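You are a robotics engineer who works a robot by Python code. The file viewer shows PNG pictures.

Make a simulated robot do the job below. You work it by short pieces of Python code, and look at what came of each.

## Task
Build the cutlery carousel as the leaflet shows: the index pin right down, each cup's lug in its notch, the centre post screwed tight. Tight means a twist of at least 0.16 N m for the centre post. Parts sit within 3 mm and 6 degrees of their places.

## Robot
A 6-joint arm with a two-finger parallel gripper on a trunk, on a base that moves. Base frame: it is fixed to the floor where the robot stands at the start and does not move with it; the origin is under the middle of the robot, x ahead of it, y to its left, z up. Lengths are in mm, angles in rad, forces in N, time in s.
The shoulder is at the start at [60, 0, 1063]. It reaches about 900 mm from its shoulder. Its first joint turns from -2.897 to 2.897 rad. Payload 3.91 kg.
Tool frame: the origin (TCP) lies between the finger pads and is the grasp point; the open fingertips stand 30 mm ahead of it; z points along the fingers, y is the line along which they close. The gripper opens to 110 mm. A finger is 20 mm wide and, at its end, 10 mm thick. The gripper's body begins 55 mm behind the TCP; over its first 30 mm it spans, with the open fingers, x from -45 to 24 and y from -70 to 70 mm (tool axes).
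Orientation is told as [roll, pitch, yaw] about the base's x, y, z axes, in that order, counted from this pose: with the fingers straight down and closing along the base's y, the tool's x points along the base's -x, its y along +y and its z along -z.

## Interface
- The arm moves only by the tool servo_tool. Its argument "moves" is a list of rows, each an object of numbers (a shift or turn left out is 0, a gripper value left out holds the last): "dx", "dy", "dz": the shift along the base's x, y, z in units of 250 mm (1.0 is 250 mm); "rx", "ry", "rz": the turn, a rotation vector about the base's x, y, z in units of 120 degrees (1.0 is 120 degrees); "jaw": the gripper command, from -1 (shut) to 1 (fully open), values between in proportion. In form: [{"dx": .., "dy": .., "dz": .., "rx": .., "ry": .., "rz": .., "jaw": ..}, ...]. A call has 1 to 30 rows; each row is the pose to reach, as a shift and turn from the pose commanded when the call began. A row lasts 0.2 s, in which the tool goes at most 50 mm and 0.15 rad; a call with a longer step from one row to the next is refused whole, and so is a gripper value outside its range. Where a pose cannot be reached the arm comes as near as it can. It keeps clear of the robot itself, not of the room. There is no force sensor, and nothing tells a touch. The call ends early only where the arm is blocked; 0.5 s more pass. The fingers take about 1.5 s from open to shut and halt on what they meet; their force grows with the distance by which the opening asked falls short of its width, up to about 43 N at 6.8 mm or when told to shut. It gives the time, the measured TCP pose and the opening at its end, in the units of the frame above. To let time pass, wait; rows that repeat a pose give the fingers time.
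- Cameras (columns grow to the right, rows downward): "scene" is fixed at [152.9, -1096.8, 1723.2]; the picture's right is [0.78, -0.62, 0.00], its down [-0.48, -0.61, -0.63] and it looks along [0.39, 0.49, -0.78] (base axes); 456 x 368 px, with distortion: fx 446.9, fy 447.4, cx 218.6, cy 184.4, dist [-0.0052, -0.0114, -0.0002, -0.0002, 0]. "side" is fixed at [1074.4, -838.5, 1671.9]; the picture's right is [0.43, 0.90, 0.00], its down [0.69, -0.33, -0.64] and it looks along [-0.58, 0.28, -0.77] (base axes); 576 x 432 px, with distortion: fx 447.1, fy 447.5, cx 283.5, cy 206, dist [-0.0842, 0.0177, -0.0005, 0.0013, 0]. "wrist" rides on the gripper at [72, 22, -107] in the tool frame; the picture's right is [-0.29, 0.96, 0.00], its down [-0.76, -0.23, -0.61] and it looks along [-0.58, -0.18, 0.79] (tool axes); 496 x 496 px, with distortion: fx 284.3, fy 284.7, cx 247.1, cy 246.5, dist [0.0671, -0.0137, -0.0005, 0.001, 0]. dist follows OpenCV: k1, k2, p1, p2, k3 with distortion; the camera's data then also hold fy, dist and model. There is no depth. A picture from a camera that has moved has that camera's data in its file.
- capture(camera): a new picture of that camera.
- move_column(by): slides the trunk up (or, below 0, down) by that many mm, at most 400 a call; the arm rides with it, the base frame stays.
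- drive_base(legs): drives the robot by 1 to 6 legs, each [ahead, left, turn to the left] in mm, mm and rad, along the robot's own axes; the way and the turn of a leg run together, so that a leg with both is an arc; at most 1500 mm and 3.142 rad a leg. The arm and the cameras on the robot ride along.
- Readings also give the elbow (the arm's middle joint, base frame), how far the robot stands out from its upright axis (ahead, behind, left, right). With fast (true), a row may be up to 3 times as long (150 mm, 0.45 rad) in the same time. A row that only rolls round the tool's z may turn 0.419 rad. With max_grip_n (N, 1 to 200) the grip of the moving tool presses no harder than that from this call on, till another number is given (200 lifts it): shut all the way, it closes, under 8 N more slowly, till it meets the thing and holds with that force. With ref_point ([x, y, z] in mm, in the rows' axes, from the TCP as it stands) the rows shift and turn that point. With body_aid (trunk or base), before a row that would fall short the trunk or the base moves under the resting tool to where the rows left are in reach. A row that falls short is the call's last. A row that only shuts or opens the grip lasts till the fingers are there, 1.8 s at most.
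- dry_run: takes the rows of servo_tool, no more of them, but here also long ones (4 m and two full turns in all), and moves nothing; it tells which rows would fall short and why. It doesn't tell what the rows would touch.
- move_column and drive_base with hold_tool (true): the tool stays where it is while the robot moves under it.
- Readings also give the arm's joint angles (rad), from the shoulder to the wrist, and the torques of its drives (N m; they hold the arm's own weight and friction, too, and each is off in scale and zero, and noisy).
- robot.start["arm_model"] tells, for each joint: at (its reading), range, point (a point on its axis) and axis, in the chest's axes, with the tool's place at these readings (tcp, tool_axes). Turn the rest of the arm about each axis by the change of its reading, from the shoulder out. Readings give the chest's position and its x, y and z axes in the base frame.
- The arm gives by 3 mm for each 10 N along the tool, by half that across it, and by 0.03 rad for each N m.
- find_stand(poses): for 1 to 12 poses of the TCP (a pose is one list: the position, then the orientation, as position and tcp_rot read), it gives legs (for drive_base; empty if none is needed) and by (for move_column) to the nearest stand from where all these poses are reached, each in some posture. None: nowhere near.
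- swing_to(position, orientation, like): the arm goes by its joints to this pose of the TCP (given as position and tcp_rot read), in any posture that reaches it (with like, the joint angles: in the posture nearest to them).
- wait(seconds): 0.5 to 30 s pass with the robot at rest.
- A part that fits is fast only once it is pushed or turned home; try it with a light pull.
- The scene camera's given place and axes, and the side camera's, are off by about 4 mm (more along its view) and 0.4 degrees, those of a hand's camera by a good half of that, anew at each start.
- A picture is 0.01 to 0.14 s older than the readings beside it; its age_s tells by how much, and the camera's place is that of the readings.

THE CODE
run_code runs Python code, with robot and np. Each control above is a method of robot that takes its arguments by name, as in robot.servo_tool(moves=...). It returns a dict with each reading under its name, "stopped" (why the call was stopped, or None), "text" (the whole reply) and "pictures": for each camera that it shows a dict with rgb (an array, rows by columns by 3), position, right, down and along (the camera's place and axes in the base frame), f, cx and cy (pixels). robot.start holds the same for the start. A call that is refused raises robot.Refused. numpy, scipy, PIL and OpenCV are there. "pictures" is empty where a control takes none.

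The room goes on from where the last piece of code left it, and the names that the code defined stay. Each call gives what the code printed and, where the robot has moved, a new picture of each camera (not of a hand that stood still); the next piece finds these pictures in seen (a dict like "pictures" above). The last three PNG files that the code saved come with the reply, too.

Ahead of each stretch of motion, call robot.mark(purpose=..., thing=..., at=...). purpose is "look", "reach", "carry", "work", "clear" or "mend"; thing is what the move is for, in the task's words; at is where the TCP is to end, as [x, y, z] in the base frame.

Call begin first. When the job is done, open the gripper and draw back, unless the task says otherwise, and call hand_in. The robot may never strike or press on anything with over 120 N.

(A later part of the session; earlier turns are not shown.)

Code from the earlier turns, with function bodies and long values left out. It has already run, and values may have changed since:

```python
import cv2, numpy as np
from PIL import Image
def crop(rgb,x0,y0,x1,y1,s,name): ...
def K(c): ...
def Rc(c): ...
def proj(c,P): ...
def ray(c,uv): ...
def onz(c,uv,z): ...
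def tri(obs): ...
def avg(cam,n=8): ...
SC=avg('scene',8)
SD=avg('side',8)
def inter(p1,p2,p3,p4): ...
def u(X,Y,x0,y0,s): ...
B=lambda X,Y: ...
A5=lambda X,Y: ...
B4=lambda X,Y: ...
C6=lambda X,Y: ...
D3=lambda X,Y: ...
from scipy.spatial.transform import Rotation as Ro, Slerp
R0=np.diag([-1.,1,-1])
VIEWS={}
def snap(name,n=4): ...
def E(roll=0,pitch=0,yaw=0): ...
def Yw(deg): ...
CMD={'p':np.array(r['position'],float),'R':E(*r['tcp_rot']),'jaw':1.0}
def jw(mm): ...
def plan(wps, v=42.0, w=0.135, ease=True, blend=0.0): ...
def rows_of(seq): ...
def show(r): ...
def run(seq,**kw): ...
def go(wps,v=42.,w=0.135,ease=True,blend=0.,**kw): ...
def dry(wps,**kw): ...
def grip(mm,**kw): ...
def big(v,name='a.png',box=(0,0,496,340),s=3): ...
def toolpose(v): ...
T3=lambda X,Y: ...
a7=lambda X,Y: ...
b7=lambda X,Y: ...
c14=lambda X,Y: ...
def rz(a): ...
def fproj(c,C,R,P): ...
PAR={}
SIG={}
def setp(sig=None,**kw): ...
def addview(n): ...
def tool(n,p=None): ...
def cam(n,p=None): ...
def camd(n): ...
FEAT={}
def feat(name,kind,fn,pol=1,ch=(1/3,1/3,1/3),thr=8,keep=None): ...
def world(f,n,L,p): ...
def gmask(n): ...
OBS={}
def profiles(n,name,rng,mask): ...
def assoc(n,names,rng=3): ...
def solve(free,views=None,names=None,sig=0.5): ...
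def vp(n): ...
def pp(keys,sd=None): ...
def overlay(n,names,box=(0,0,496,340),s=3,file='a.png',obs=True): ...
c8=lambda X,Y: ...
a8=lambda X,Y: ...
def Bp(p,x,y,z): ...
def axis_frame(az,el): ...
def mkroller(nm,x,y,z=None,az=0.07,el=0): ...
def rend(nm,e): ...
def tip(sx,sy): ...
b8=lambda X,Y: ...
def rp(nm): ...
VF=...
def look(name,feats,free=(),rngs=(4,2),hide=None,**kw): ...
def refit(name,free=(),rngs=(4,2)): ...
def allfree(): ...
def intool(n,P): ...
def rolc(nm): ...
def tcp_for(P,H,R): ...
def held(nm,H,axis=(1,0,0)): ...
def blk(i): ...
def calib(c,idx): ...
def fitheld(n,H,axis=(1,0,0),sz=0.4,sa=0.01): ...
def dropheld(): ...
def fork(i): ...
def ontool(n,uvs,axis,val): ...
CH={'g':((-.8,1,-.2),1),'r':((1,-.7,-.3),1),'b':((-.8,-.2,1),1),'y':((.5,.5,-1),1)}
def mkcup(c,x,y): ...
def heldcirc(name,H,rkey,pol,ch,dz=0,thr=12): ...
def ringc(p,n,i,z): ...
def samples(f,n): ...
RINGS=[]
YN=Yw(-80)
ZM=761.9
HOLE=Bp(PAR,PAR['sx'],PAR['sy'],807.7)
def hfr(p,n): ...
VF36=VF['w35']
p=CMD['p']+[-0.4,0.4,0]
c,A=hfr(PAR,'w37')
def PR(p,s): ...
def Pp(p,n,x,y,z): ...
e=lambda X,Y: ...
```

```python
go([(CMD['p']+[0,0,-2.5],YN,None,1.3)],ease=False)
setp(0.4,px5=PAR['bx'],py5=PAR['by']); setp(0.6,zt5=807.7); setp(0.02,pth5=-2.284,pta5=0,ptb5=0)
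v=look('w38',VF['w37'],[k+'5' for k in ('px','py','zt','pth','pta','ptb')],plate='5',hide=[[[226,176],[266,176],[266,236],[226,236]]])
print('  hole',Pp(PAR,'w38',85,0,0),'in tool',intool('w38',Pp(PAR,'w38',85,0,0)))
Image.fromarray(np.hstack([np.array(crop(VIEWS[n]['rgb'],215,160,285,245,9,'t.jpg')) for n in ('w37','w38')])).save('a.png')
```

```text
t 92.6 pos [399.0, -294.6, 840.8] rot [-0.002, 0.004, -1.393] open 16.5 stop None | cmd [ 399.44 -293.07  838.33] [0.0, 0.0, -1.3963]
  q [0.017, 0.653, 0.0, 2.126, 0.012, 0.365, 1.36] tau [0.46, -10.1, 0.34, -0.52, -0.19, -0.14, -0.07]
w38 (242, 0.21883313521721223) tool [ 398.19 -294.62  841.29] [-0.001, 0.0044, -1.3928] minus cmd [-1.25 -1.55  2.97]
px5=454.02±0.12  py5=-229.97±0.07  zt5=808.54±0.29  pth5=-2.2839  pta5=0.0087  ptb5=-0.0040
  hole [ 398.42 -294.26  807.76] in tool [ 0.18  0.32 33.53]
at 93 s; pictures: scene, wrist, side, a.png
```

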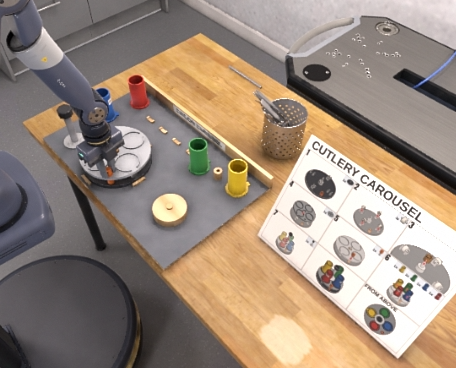

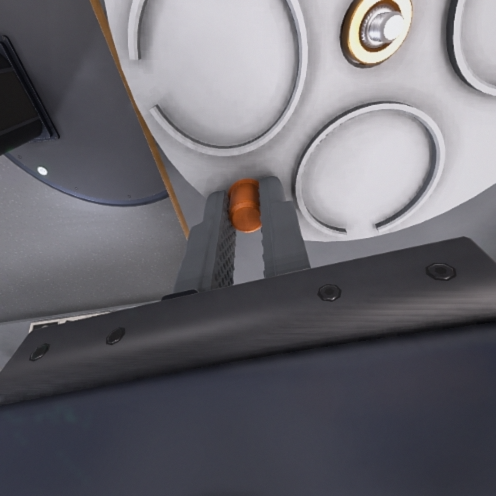

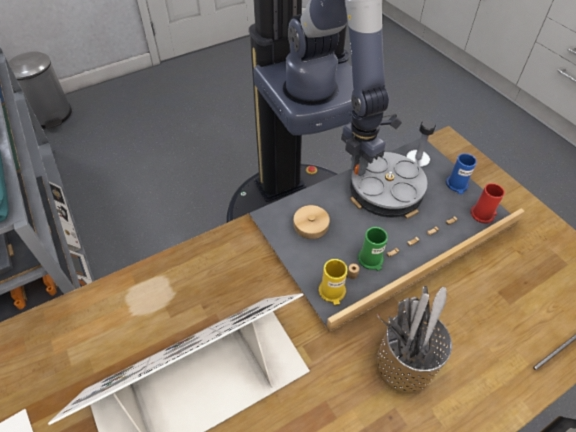

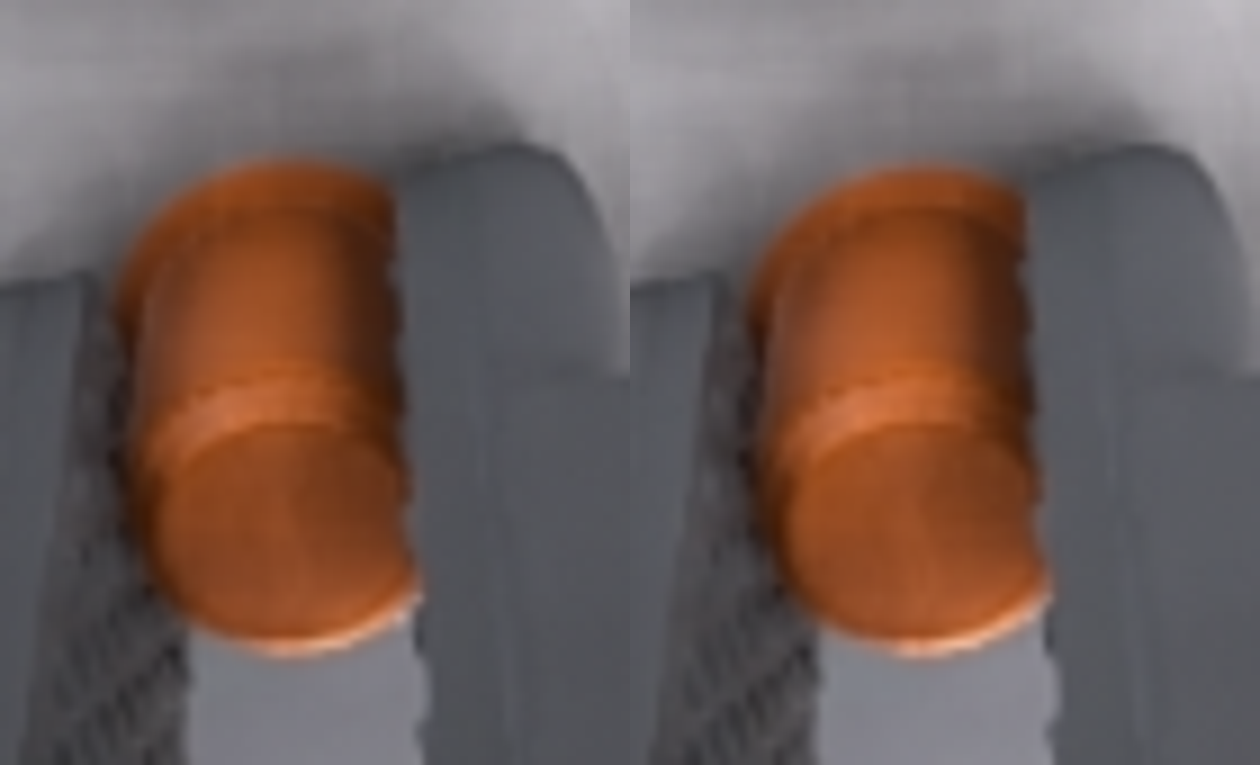

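```python
c34=camd('w34')
L=onz(c34,[T3(806,59),T3(812,170),T3(755,68),T3(766,179)],767)[:,:2]-[PAR['cupgx'],PAR['cupgy']]; print(L,np.degrees(np.arctan2(L[:,1],L[:,0])),np.linalg.norm(L,axis=1))
L=onz(c34,[T3(989,758),T3(963,752)],767)[:,:2]-[PAR['cupyx'],PAR['cupyy']]; print(L,np.degrees(np.arctan2(L[:,1],L[:,0])),np.linalg.norm(L,axis=1))
VF['w20']=['btop','bin','rfl','blkL','bushtop']; refit('w20',['cupbx','cupby'],rngs=(8,4,2))
L=onz(camd('w20'),[T3(837,62),T3(817,166)],767)[:,:2]-[PAR['cupbx'],PAR['cupby']]; print(L,np.degrees(np.arctan2(L[:,1],L[:,0])),np.linalg.norm(L,axis=1))
L=onz(camd('w35'),[T3(473,170),T3(497,169),T3(517,292),T3(534,282)],812.3)[:,:2]-ringc(PAR,'w35',3,0)[:2]; print('notch',L,np.degrees(np.arctan2(L[:,1],L[:,0])),np.linalg.norm(L,axis=1))
for i in range(4): print(i,ringc(PAR,'w37',i,0))
a=np.array(crop(SD['rgb'],465,175,515,235,12,'t.jpg')); b=np.array(crop(SC['rgb'],112,62,162,122,12,'t.jpg'))
Image.fromarray(np.hstack([a,b])).save('a.png')
overlay('w20',VF['w20'],file='b.png');
```

```text
[[37.29  8.45]
 [37.35 -4.75]
 [29.72  8.38]
 [30.03 -5.01]] [12.77 -7.25 15.74 -9.47] [38.24 37.65 30.88 30.45]
[[37.54 -0.12]
 [31.23  2.48]] [-0.18  4.54] [37.54 31.33]
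w20 (173, 0.16935692415593728) tool [ 530.51 -117.17  835.09] [-0.0003, 0.0002, -1.4959] minus cmd [-1.33 -2.09  1.65]
cupbx=524.36±0.12  cupby=-39.98±0.09
[[ 36.68  -8.82]
 [ 31.56 -20.95]] [-13.52 -33.59] [37.73 37.88]
notch [[-34.36   6.12]
 [-30.4    5.85]
 [-32.27 -11.68]
 [-28.84 -10.48]] [ 169.9   169.11 -160.11 -160.03] [34.9  30.96 34.32 30.68]
0 [ 458.43 -289.81  807.97]
1 [ 514.06 -225.67  808.2 ]
2 [ 449.92 -170.05  808.33]
3 [ 394.29 -234.19  808.11]
at 93 s; pictures: a.png, b.png
```

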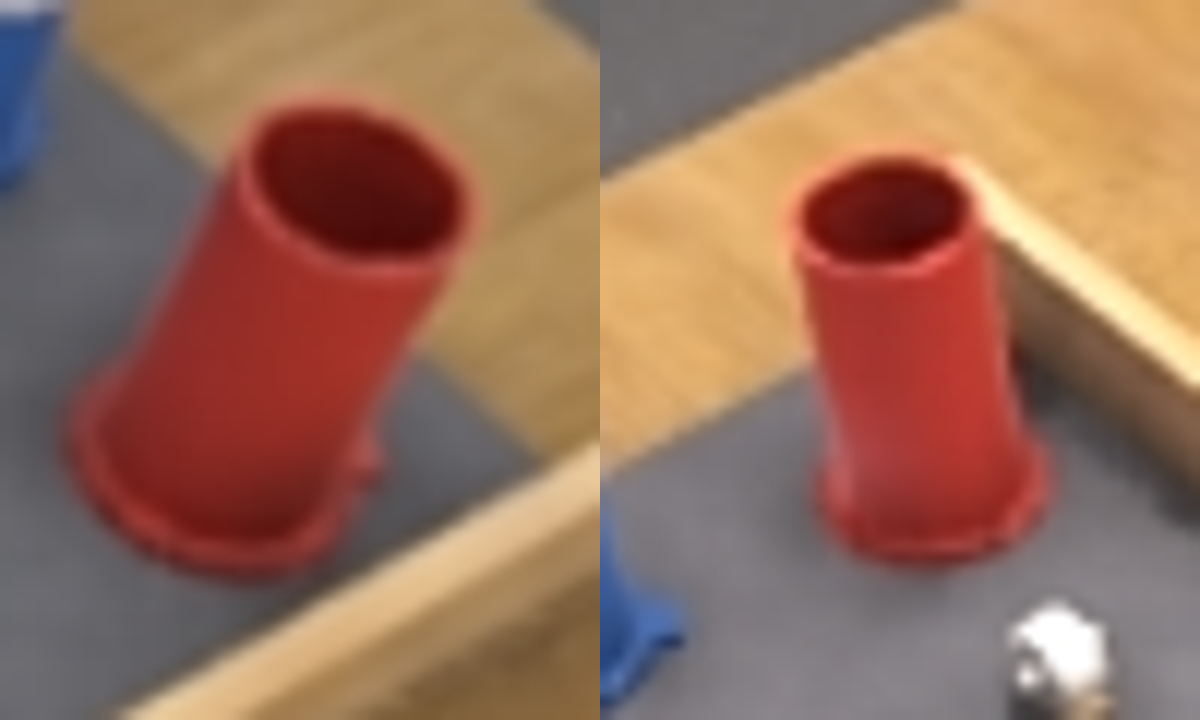

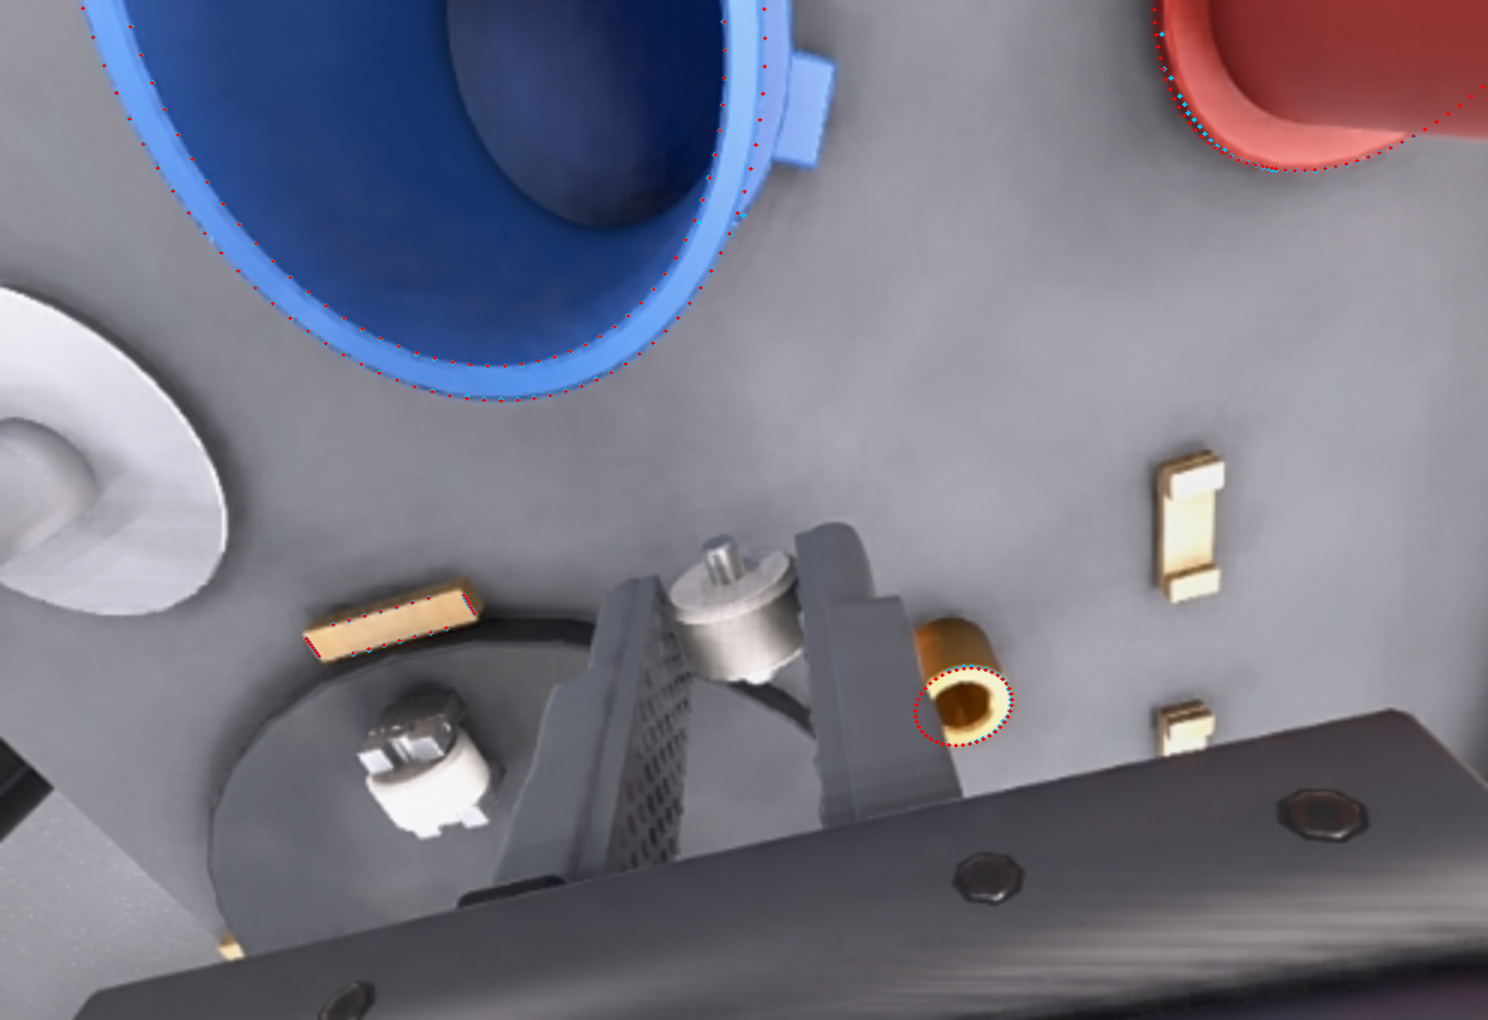

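```python
robot.mark(purpose='clear',thing='index pin',at=[398,-294,885])
grip(30)
OFF=np.array([-0.5,-1.5,0.5]); T=np.array([PAR['cupyx'],PAR['cupyy'],857.]); hv=T-OFF; YN=Yw(-80)
robot.mark(purpose='reach',thing='yellow cup',at=T.round().tolist())
p=CMD['p']
go([(p+[0,0,32],YN,None,18),(p+[30,-25,72],YN,44),([635,-500,922],YN,72),([hv[0],hv[1],900],YN,None,25),(hv,YN,None,16)],blend=0.6)
v=look('w39',['gtop','gin','yfl','ytop','yin'],['cupyx','cupyy'],rngs=(6,3,2)); overlay('w39',VF['w39']); print(intool('w39',[PAR['cupyx'],PAR['cupyy'],PAR['zC']]))
```

```text
t 93.3 pos [399.5, -294.7, 838.5] rot [-0.002, 0.004, -1.393] open 29.7 stop None | cmd [ 399.44 -293.07  838.33] [0.0, 0.0, -1.3963]
  q [0.019, 0.66, 0.0, 2.128, 0.012, 0.356, 1.358] tau [0.17, -12.38, 0.57, -0.65, -0.12, 0.08, -0.01]
t 96.9 pos [662.3, -522.0, 857.5] rot [-0.004, 0.001, -1.39] open 71.8 stop None | cmd [ 662.35 -520.39  856.5 ] [0.0, 0.0, -1.3963]
  q [0.393, 1.126, 0.0, 0.934, -0.003, 1.086, 0.995] tau [-0.1, -21.88, 0.62, -3.74, 0.06, 0.01, -0.11]
w39 (200, 0.20097864336549826) tool [ 662.   -521.77  857.16] [-0.0041, 0.0003, -1.3913] minus cmd [-0.36 -1.38  0.66]
cupyx=661.62±0.55  cupyy=-520.48±0.55
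[ 1.34 -0.14  0.67]
at 97 s; pictures: scene, wrist, side, a.png
```

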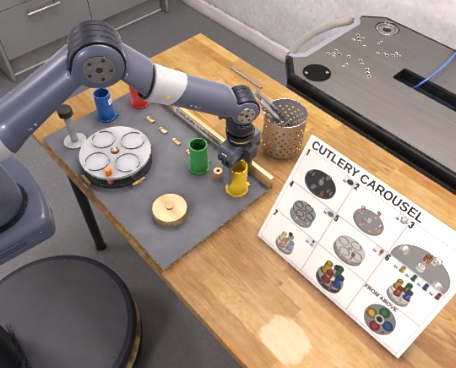

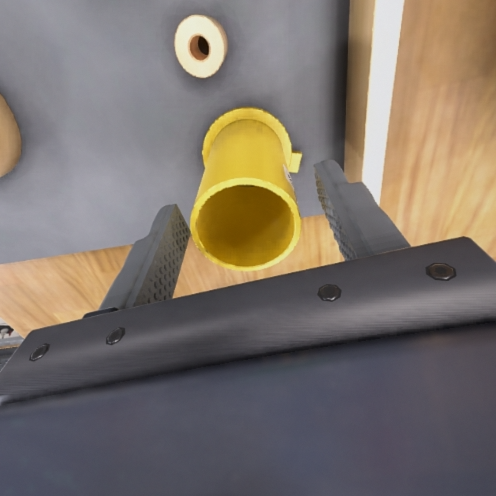

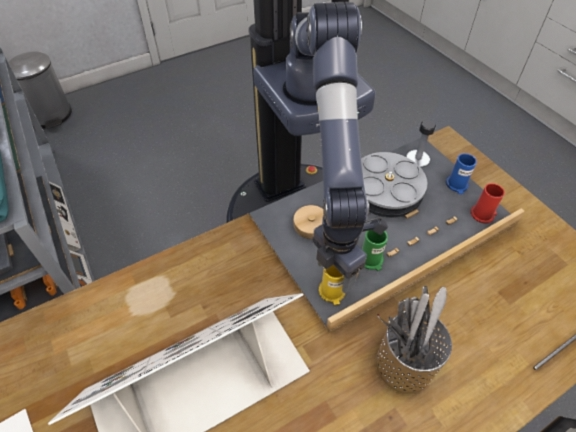

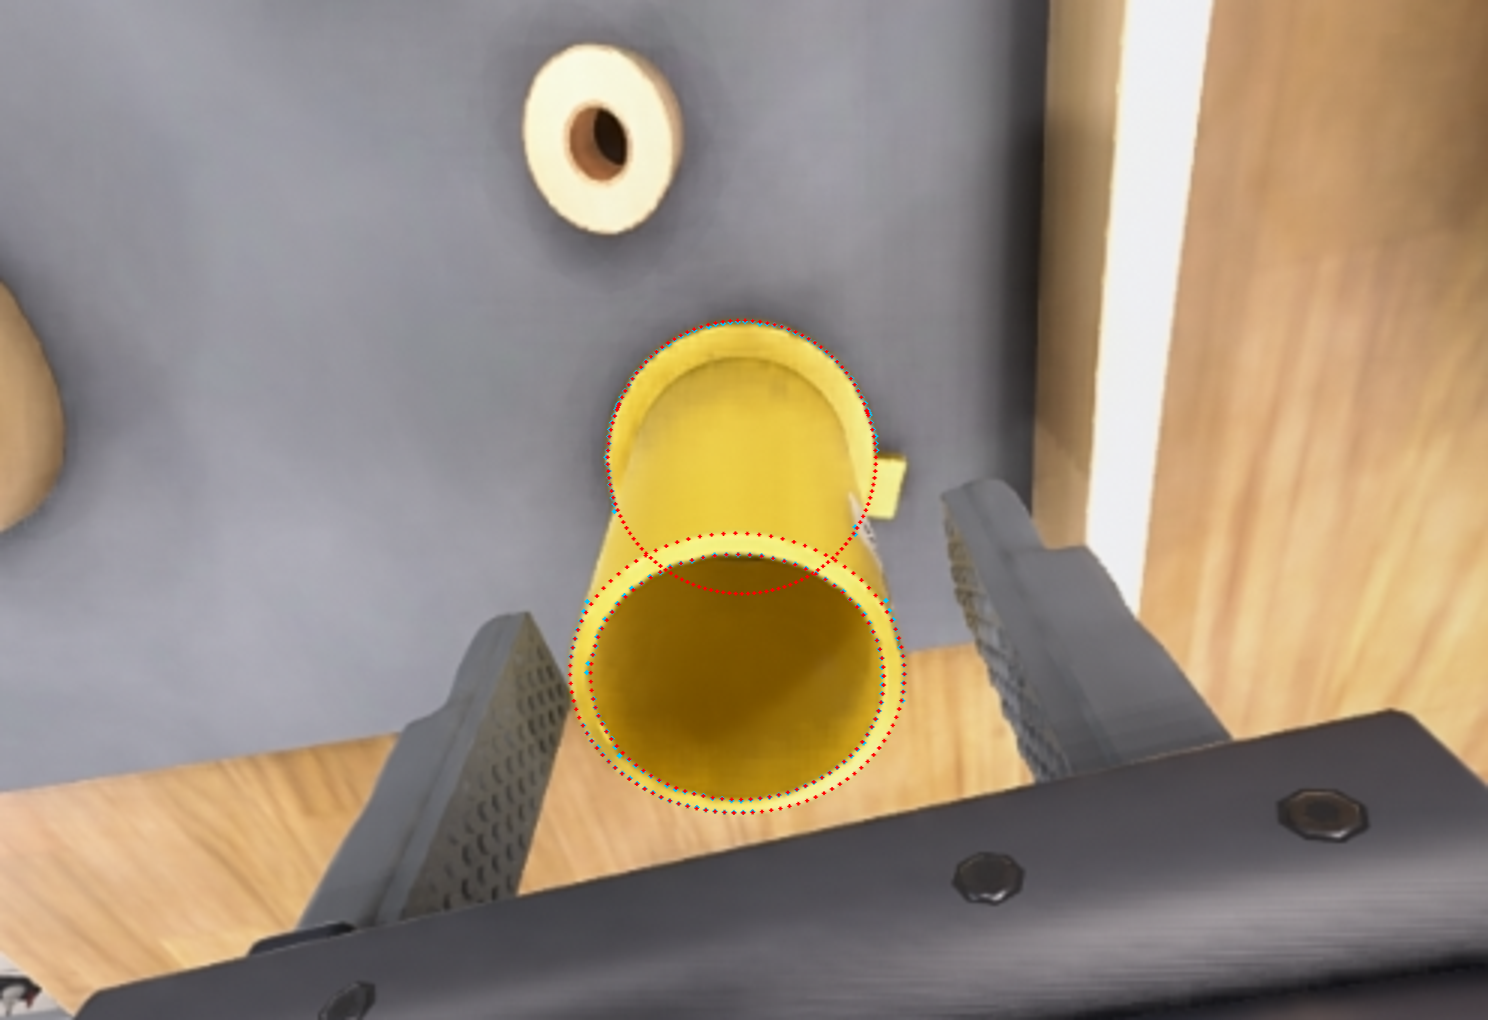

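```python
grip(0,max_grip_n=22)
HC=PAR['zC']-ZM; print(HC,PAR['zF']-ZM)
def heldcup(c,H,lug):
    setp(1.5,hx=H[0],hy=H[1]); setp(.5,hz=H[2]); setp(.015,hta=0,htb=0); setp(.15,hlug=lug); ch=CH[c][0]
    def at(p,n,d): c0,A=hfr(p,n); return c0+A[:,2]*d,A
    feat('cin','circ',lambda p,n:(*at(p,n,0),np.array([p['rCi'],p['rCi'],0])),-1,thr=15)
    feat('cbody','cyl',lambda p,n:(*at(p,n,44),np.array([p['rC'],p['rC'],44])),1,ch=ch,thr=10,keep=lambda L:L[:,2]<.3)
    feat('cfl','cyl',lambda p,n:(*at(p,n,p['zC']-p['zF']+2),np.array([p['rF'],p['rF'],2])),1,ch=ch,thr=10,keep=lambda L:L[:,0]*.954+L[:,1]*.3>-.1)
    def lg(p,n):
        c0,A=at(p,n,p['zC']-p['zF']); A=A@rz(p['hlug']); return c0+A[:,0]*33.9,A,np.array([3.4,6.55,0])
    feat('clug','rect',lg,1,ch=ch,thr=10,keep=lambda L:L[:,0]>-.5)
CF=['cin','cbody','cfl','clug']; HP='hx hy hz hta htb hlug'.split()
def fitcup(n,rngs=(4,2),names=CF,free=HP):
    for rng in rngs:
        assoc(n,names,rng); o=solve(free,views=[n],names=names)
    pp(HP,o[2]); c,A=hfr(PAR,n); l=(A@rz(PAR['hlug']))[:,0]
    b=c+A[:,2]*HC; print(o[:2],'cup bottom',b,'axis',np.round(A[:,2],4).tolist(),'lug deg',round(np.degrees(np.arctan2(l[1],l[0])),2)); return b,np.arctan2(l[1],l[0])
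def dropcup():
    for k in [k for k in OBS if k[1] in CF]: OBS.pop(k)
def lug_in_tool(n,deg): d=tool(n)[1].T@[np.cos(np.radians(deg)),np.sin(np.radians(deg)),0]; return np.arctan2(d[1],d[0])
v=look('w40',[]); heldcup('y',[1.3,0,0.7],lug_in_tool('w40',-10.2)); b,la=fitcup('w40')
overlay('w40',CF,(170,90,330,290),5); dropcup()
```

```text
t 98.4 pos [661.8, -521.9, 857.3] rot [0.001, 0.004, -1.395] open 49.3 stop None | cmd [ 662.35 -520.39  856.5 ] [0.0, 0.0, -1.3963]
  q [0.396, 1.124, 0.0, 0.935, 0.005, 1.082, 0.993] tau [0.36, -20.34, 0.6, -2.85, -0.16, 0.12, -0.08]
94.59238017862151 5.237020298271318
hx=2.23±0.08  hy=0.10±0.05  hz=0.99±0.12  hta=-0.0008  htb=-0.0077  hlug=1.9343
(168, 0.20559090659276158) cup bottom [ 661.71 -520.45  762.16] axis [0.0025, -0.0039, -1.0] lug deg -10.77
at 98 s; pictures: scene, wrist, side, a.png
```

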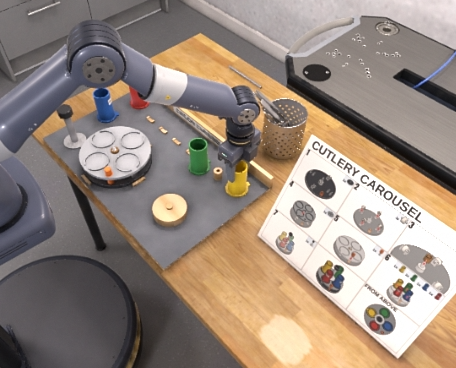

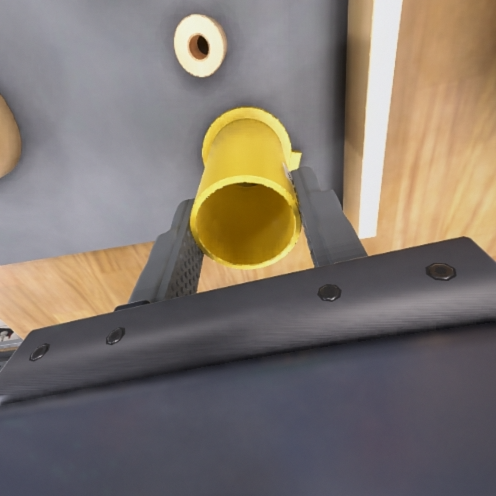

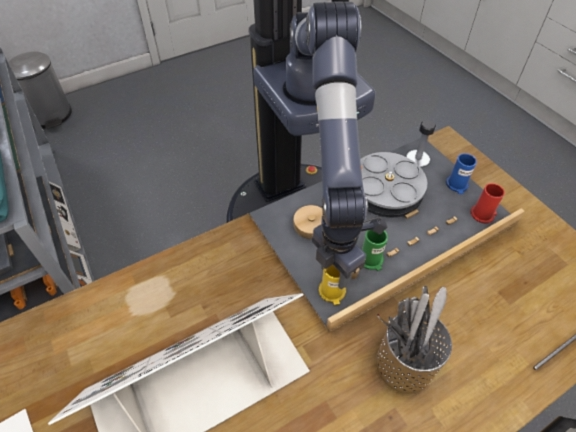

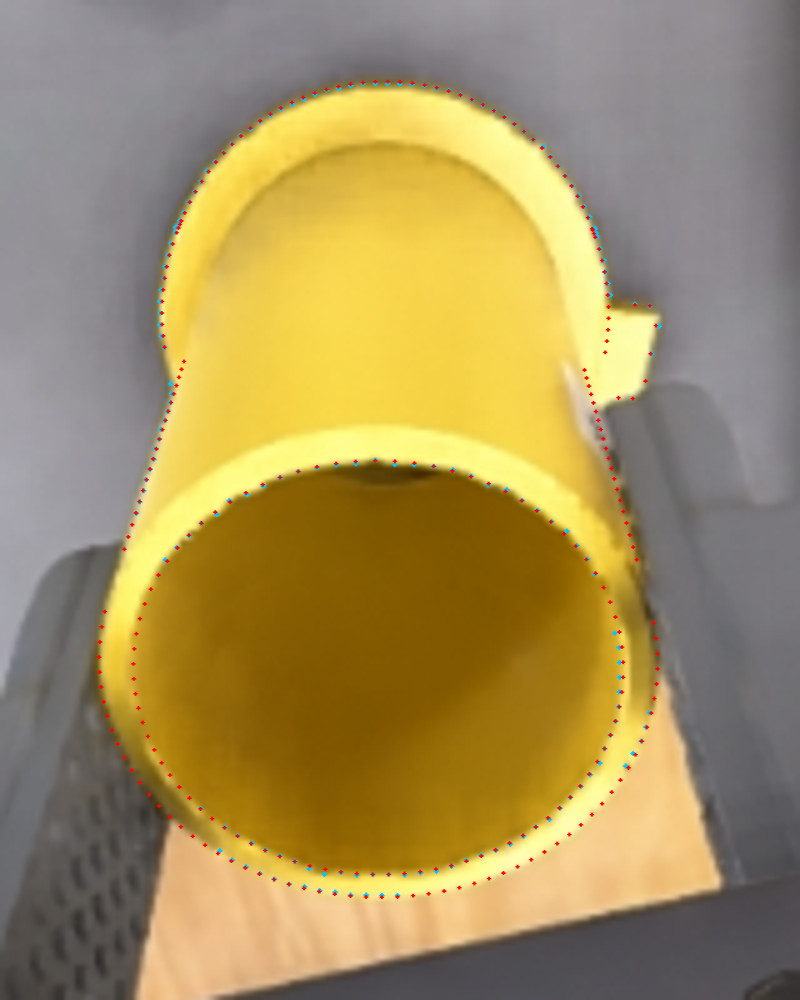

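```python
PC=np.array([454.05,-229.75]); PTH=-2.2840; ZT=807.9
def pocket(i): a=PTH+np.pi/4+i*np.pi/2; return np.array([PC[0]+60*np.cos(a),PC[1]+60*np.sin(a),ZT]),a
def place_pose(i,dz=0):
    c,a=pocket(i)
    Arel=cv2.Rodrigues(np.array([PAR['hta'],PAR['htb'],0]))[0]
    Rdes=rz(a)@np.diag([1.,-1,-1])      # cup frame: x = lug, z down
    Rt=Rdes@(Arel@rz(PAR['hlug'])).T
    Hb=np.array([PAR['hx'],PAR['hy'],PAR['hz']])+Arel[:,2]*HC
    return c+[0,0,dz]-Rt@Hb, Ro.from_matrix(Rt@R0)
T,RY=place_pose(2); print(T,np.degrees(RY.as_euler('xyz')))
assert np.linalg.norm(T[:2]-[450,-170])<5
OFF=np.array([-0.5,-1.5,0.7]); hv=T-OFF+[0,0,8]
robot.mark(purpose='carry',thing='yellow cup into its pocket',at=T.round().tolist())
p=CMD['p']
wps=[(p+[0,0,25],YN,None,18),([575,-492,930],Yw(-60),None,35),([462,-200,940],RY),([hv[0],hv[1],932],RY,None,20),(hv,RY,None,10)]
dry(wps); go(wps,blend=0.6)
setp(0.4,px6=PC[0],py6=PC[1]); setp(0.4,zt6=ZT); setp(0.002,pth6=PTH)
v=look('w41',[],plate='6'); overlay('w41',['plate','stud','bush2']+RINGS+CF);
```

```text
[ 451.79 -169.05  903.47] [-0.04  0.44 24.96]
every row is in reach
t 103.6 pos [451.7, -170.6, 912.3] rot [0.0, 0.011, 0.435] open 49.3 stop None | cmd [ 452.29 -167.55  910.77] [-0.0008, 0.0077, 0.4357]
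  q [-0.34, 0.55, 0.0, 1.873, 0.0, 0.731, -0.099] tau [0.29, -13.1, 0.32, -2.09, 0.03, 0.06, -0.11]
at 104 s; pictures: scene, wrist, side, a.png
```

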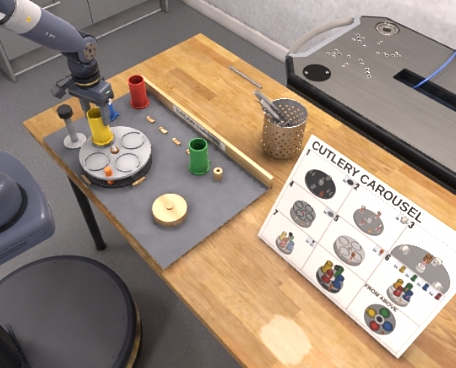

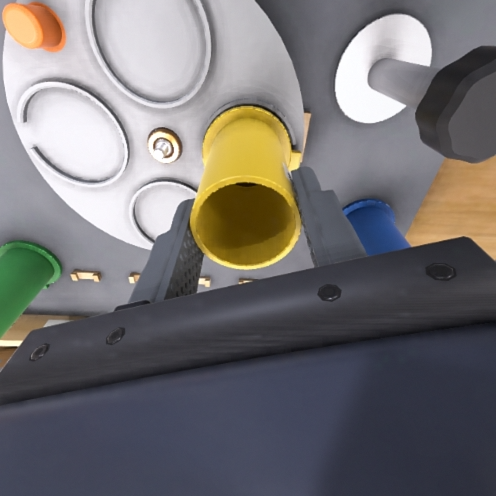

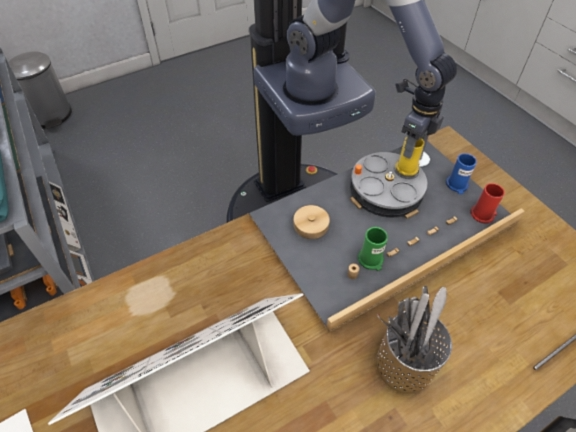

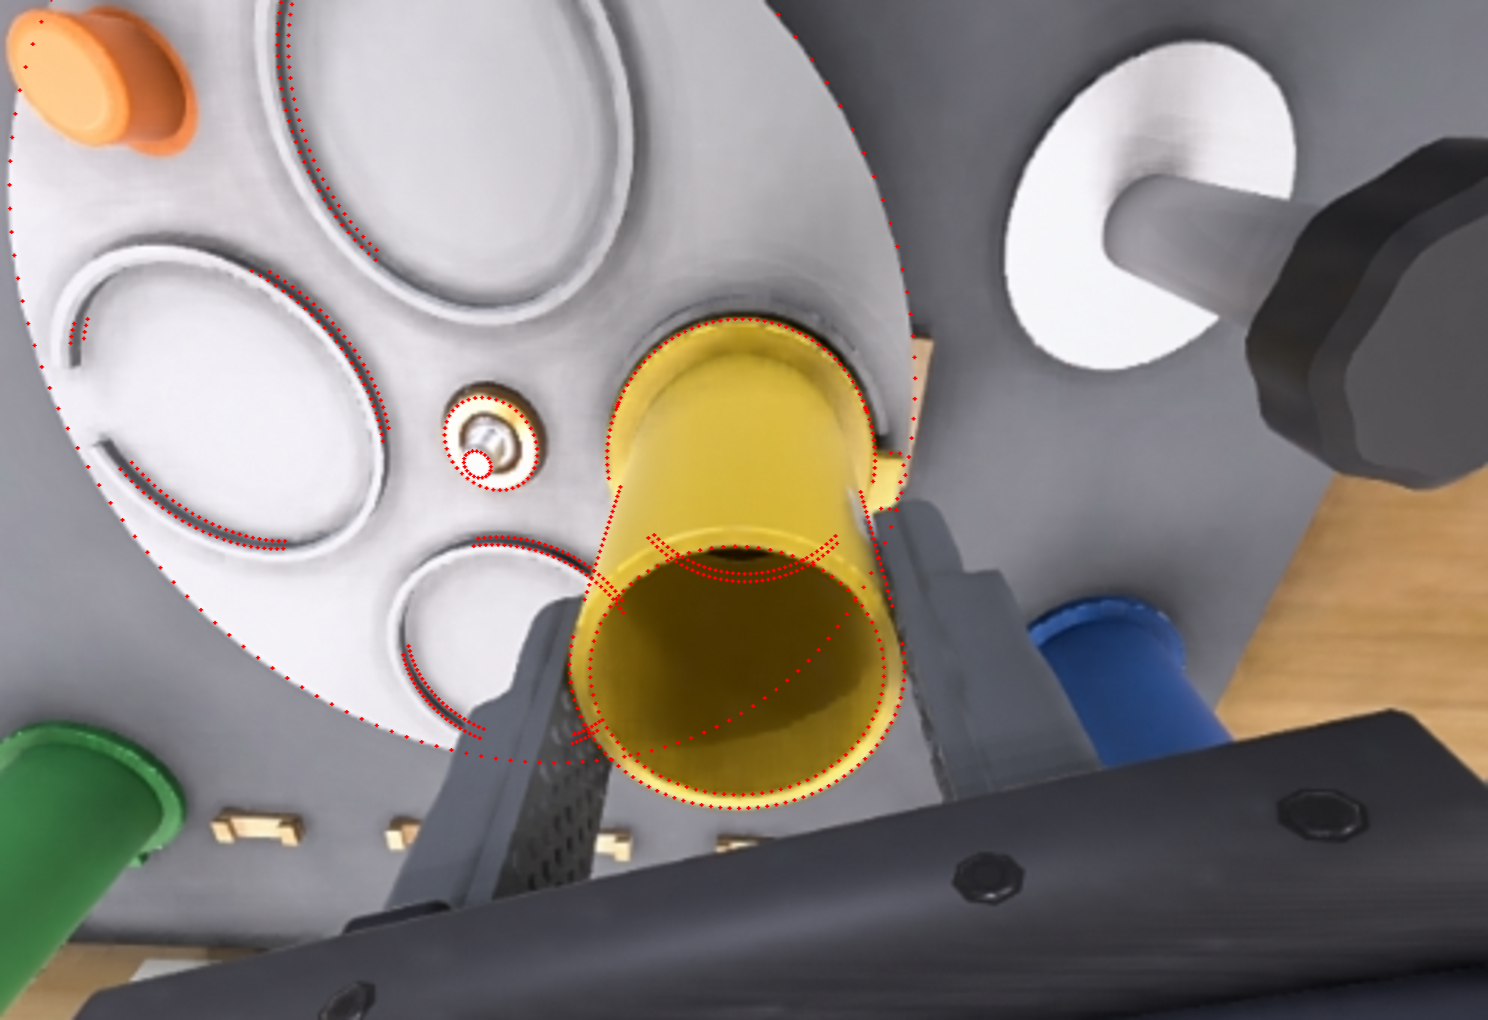

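```python
CUPHIDE=[[[200,104],[300,104],[306,275],[186,275]]]
def pfit(n,s,feats,hide=(),rngs=(3,2)):
    VIEWS[n]['hide']=CUPHIDE+list(hide); VF[n]=feats
    refit(n,[k+s for k in ('px','py','zt','pth')],rngs); VIEWS[n]['hide']=[]
def cuperr(n,s,i):
    b,la=fitcup(n,(3,2)); dropcup(); c=ringc(PAR,n,i,0); a=PAR['pth'+s]+np.pi/4+i*np.pi/2
    e=c-b; ea=(a-la+np.pi)%(2*np.pi)-np.pi; print('to go',e,'turn deg',round(np.degrees(ea),2)); return e,ea
setp(0.004,pth6=PTH)
pfit('w41','6',['plate','bush2','bush2in','gfl']+RINGS,hide=[[[0,0],[70,0],[70,55],[0,55]]])
e,ea=cuperr('w41','6',2)
overlay('w41',CF+RINGS,(190,90,320,200),9,obs=False);
```

```text
w41 (416, 0.14608627703613242) tool [ 452.01 -169.99  911.19] [0.0005, 0.0122, 0.4351] minus cmd [-0.28 -2.45  0.42]
px6=454.52±0.12  py6=-230.21±0.10  zt6=807.52±0.21  pth6=-2.2820
hx=2.27±0.08  hy=0.17±0.06  hz=0.74±0.11  hta=0.0001  htb=-0.0070  hlug=1.9498
(185, 0.2073155882839716) cup bottom [ 449.41 -170.97  815.89] axis [-0.0049, -0.0018, -1.0] lug deg 93.22
to go [ 0.66  0.63 -8.37] turn deg 1.03
at 104 s; pictures: a.png
```

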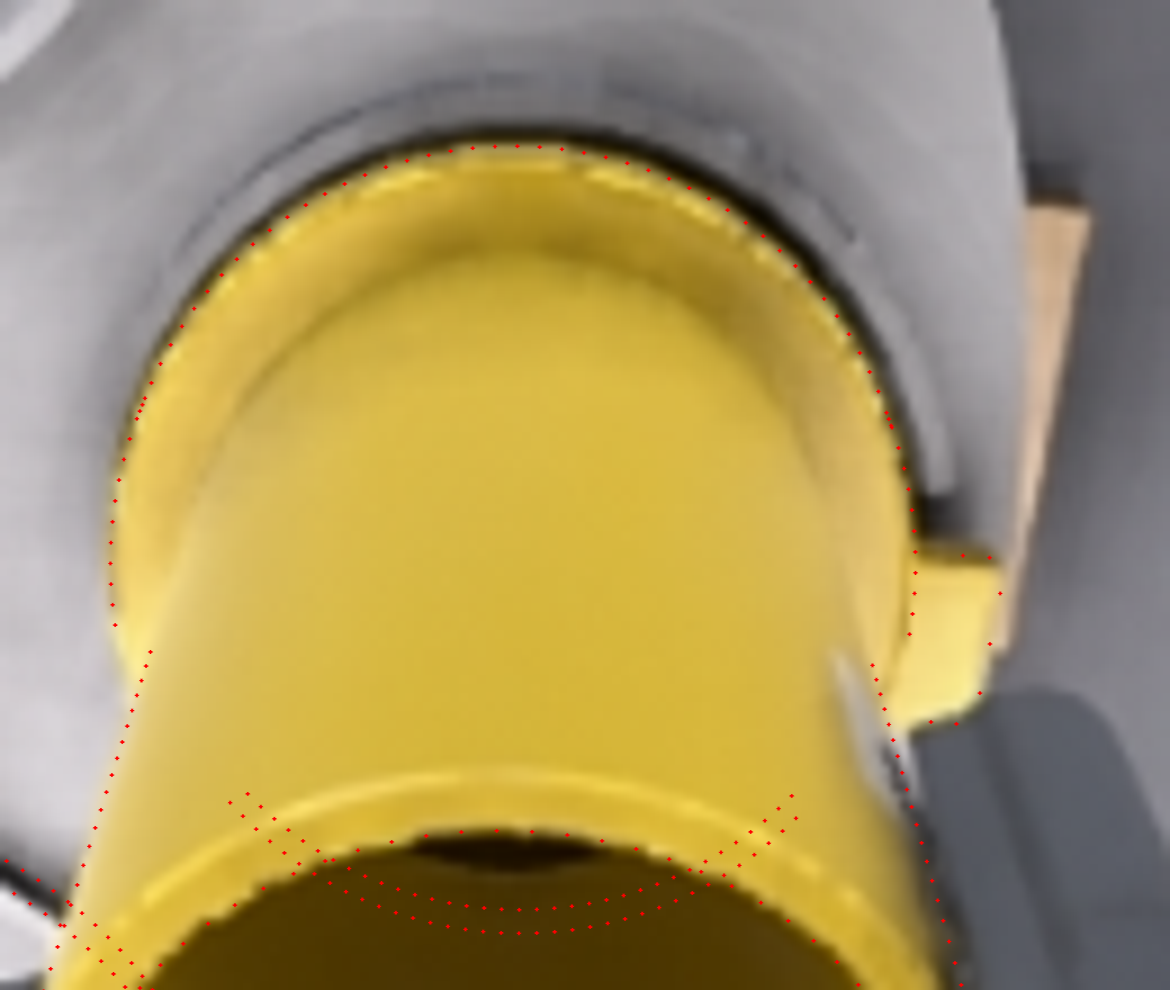

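```python
RY=E(0,0,0.008)*RY
p=CMD['p']+[0.6,0.45,0]
go([(p+[0,0,-1.5],RY,None,1.6),(p+[0,0,-9.8],RY,None,3)],ease=False)
setp(0.4,px7=PC[0],py7=PC[1]); setp(0.4,zt7=ZT); setp(0.004,pth7=PTH)
v=look('w42',[],plate='7'); pfit('w42','7',['plate','bush2','bush2in','gfl']+RINGS,hide=[[[0,0],[70,0],[70,55],[0,55]]])
e,ea=cuperr('w42','7',2); crop(v['rgb'],190,90,320,200,9,'a.png')
```

```text
t 104.8 pos [452.1, -168.9, 903.3] rot [0.0, 0.009, 0.444] open 49.3 stop None | cmd [ 452.89 -167.1   900.97] [-0.0008, 0.0077, 0.4437]
  q [-0.342, 0.572, 0.0, 1.873, -0.002, 0.707, -0.103] tau [0.46, -10.99, 0.58, -1.75, -0.01, -0.02, -0.12]
w42 (412, 0.17132018018715706) tool [ 452.72 -169.39  903.47] [0.0006, 0.0097, 0.4435] minus cmd [-0.18 -2.3   2.5 ]
px7=454.49±0.12  py7=-230.18±0.10  zt7=807.61±0.21  pth7=-2.2844
hx=2.24±0.08  hy=0.19±0.06  hz=0.79±0.12  hta=0.0029  htb=-0.0101  hlug=1.9428
(185, 0.30418224980406894) cup bottom [ 450.73 -170.38  808.11] axis [0.0014, -0.002, -1.0] lug deg 94.09
to go [-0.56  0.08 -0.5 ] turn deg 0.02
at 105 s; pictures: scene, wrist, side, a.png
```

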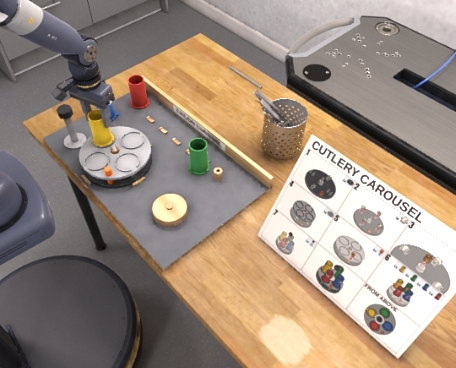

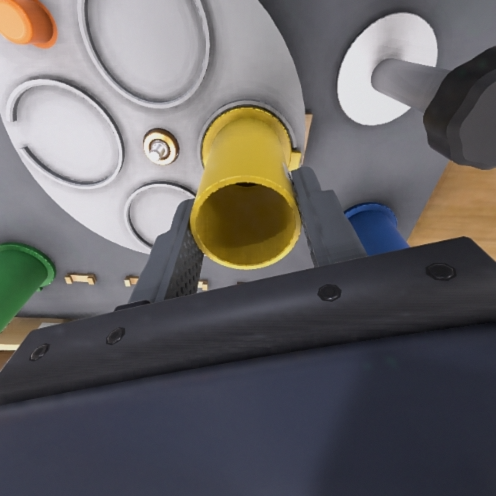

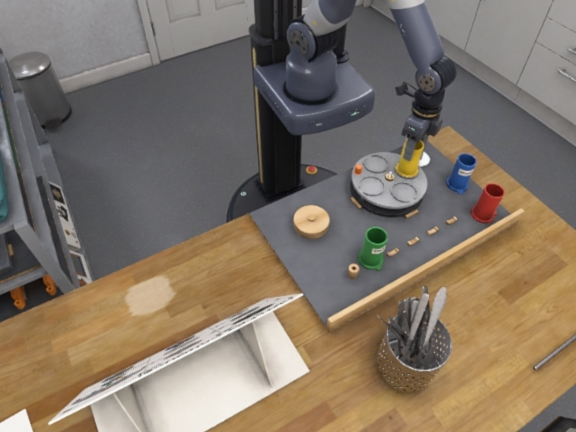

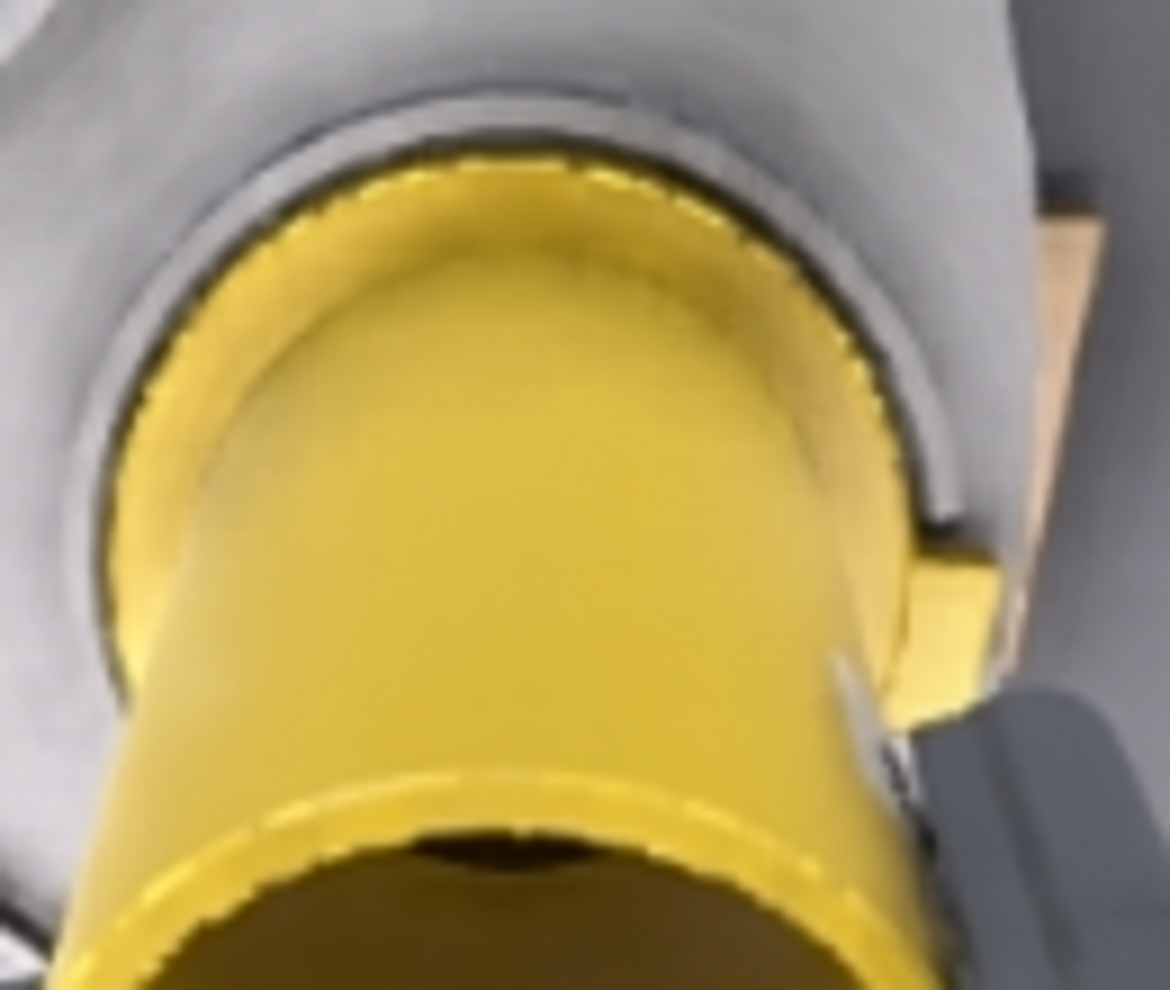

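```python
PC=np.array([454.25,-229.95]); ZT=807.7
robot.mark(purpose='clear',thing='yellow cup',at=[452,-169,945])
grip(68)
YG=Yw(20); OFF=np.array([-0.4,-1.8,0.6]); T=np.array([PAR['cupgx'],PAR['cupgy'],857.]); hv=T-OFF
robot.mark(purpose='reach',thing='green cup',at=T.round().tolist())
p=CMD['p']
go([(p+[0,0,46],RY,None,18),(p+[45,-55,52],RY,72),([612,-375,912],YG,72),([hv[0],hv[1],895],YG,None,25),(hv,YG,None,16)],blend=0.5)
v=look('w43',['gtop','gin','gfl'],rngs=(6,3,2)); H=intool('w43',[PAR['cupgx'],PAR['cupgy'],PAR['zC']]); print(H)
if np.abs(H[:2]).max()<3:
    grip(0)
    v=look('w44',[]); heldcup('g',[H[0],0,H[2]],lug_in_tool('w44',2.8)); SIG['hlug']=0.005; b,la=fitcup('w44',names=CF[:3])
    overlay('w44',CF); dropcup()
```

```text
t 105.6 pos [452.0, -169.9, 899.9] rot [-0.002, 0.009, 0.444] open 67.5 stop None | cmd [ 452.89 -167.1   900.97] [-0.0008, 0.0077, 0.4437]
  q [-0.342, 0.574, 0.0, 1.874, -0.003, 0.703, -0.103] tau [0.45, -12.83, 0.29, -1.92, 0.03, 0.07, -0.14]
t 109.5 pos [627.6, -394.5, 857.2] rot [0.0, 0.003, 0.349] open 72.2 stop None | cmd [ 627.46 -392.26  856.4 ] [0.0, 0.0, 0.3491]
  q [0.194, 0.967, 0.0, 1.271, -0.002, 0.906, -0.548] tau [-0.16, -19.5, 0.47, -2.86, -0.02, 0.14, -0.09]
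w43 (236, 0.195118653572387) tool [ 628.63 -395.08  857.08] [0.001, 0.004, 0.3502] minus cmd [ 1.17 -2.82  0.68]
[1.12 1.5  0.59]
t 111.1 pos [627.4, -394.7, 857.6] rot [0.0, 0.005, 0.349] open 49.4 stop None | cmd [ 627.46 -392.26  856.4 ] [0.0, 0.0, 0.3491]
  q [0.194, 0.967, 0.0, 1.271, -0.003, 0.908, -0.548] tau [-0.39, -18.04, 0.79, -2.52, 0.47, 0.14, -0.13]
hx=0.58±0.08  hy=0.23±0.06  hz=0.86±0.12  hta=0.0013  htb=-0.0068  hlug=-2.8402
(184, 0.21550014442738838) cup bottom [ 627.06 -394.35  762.69] axis [0.0024, -0.0003, -1.0] lug deg 2.8
at 111 s; pictures: scene, wrist, side, a.png
```

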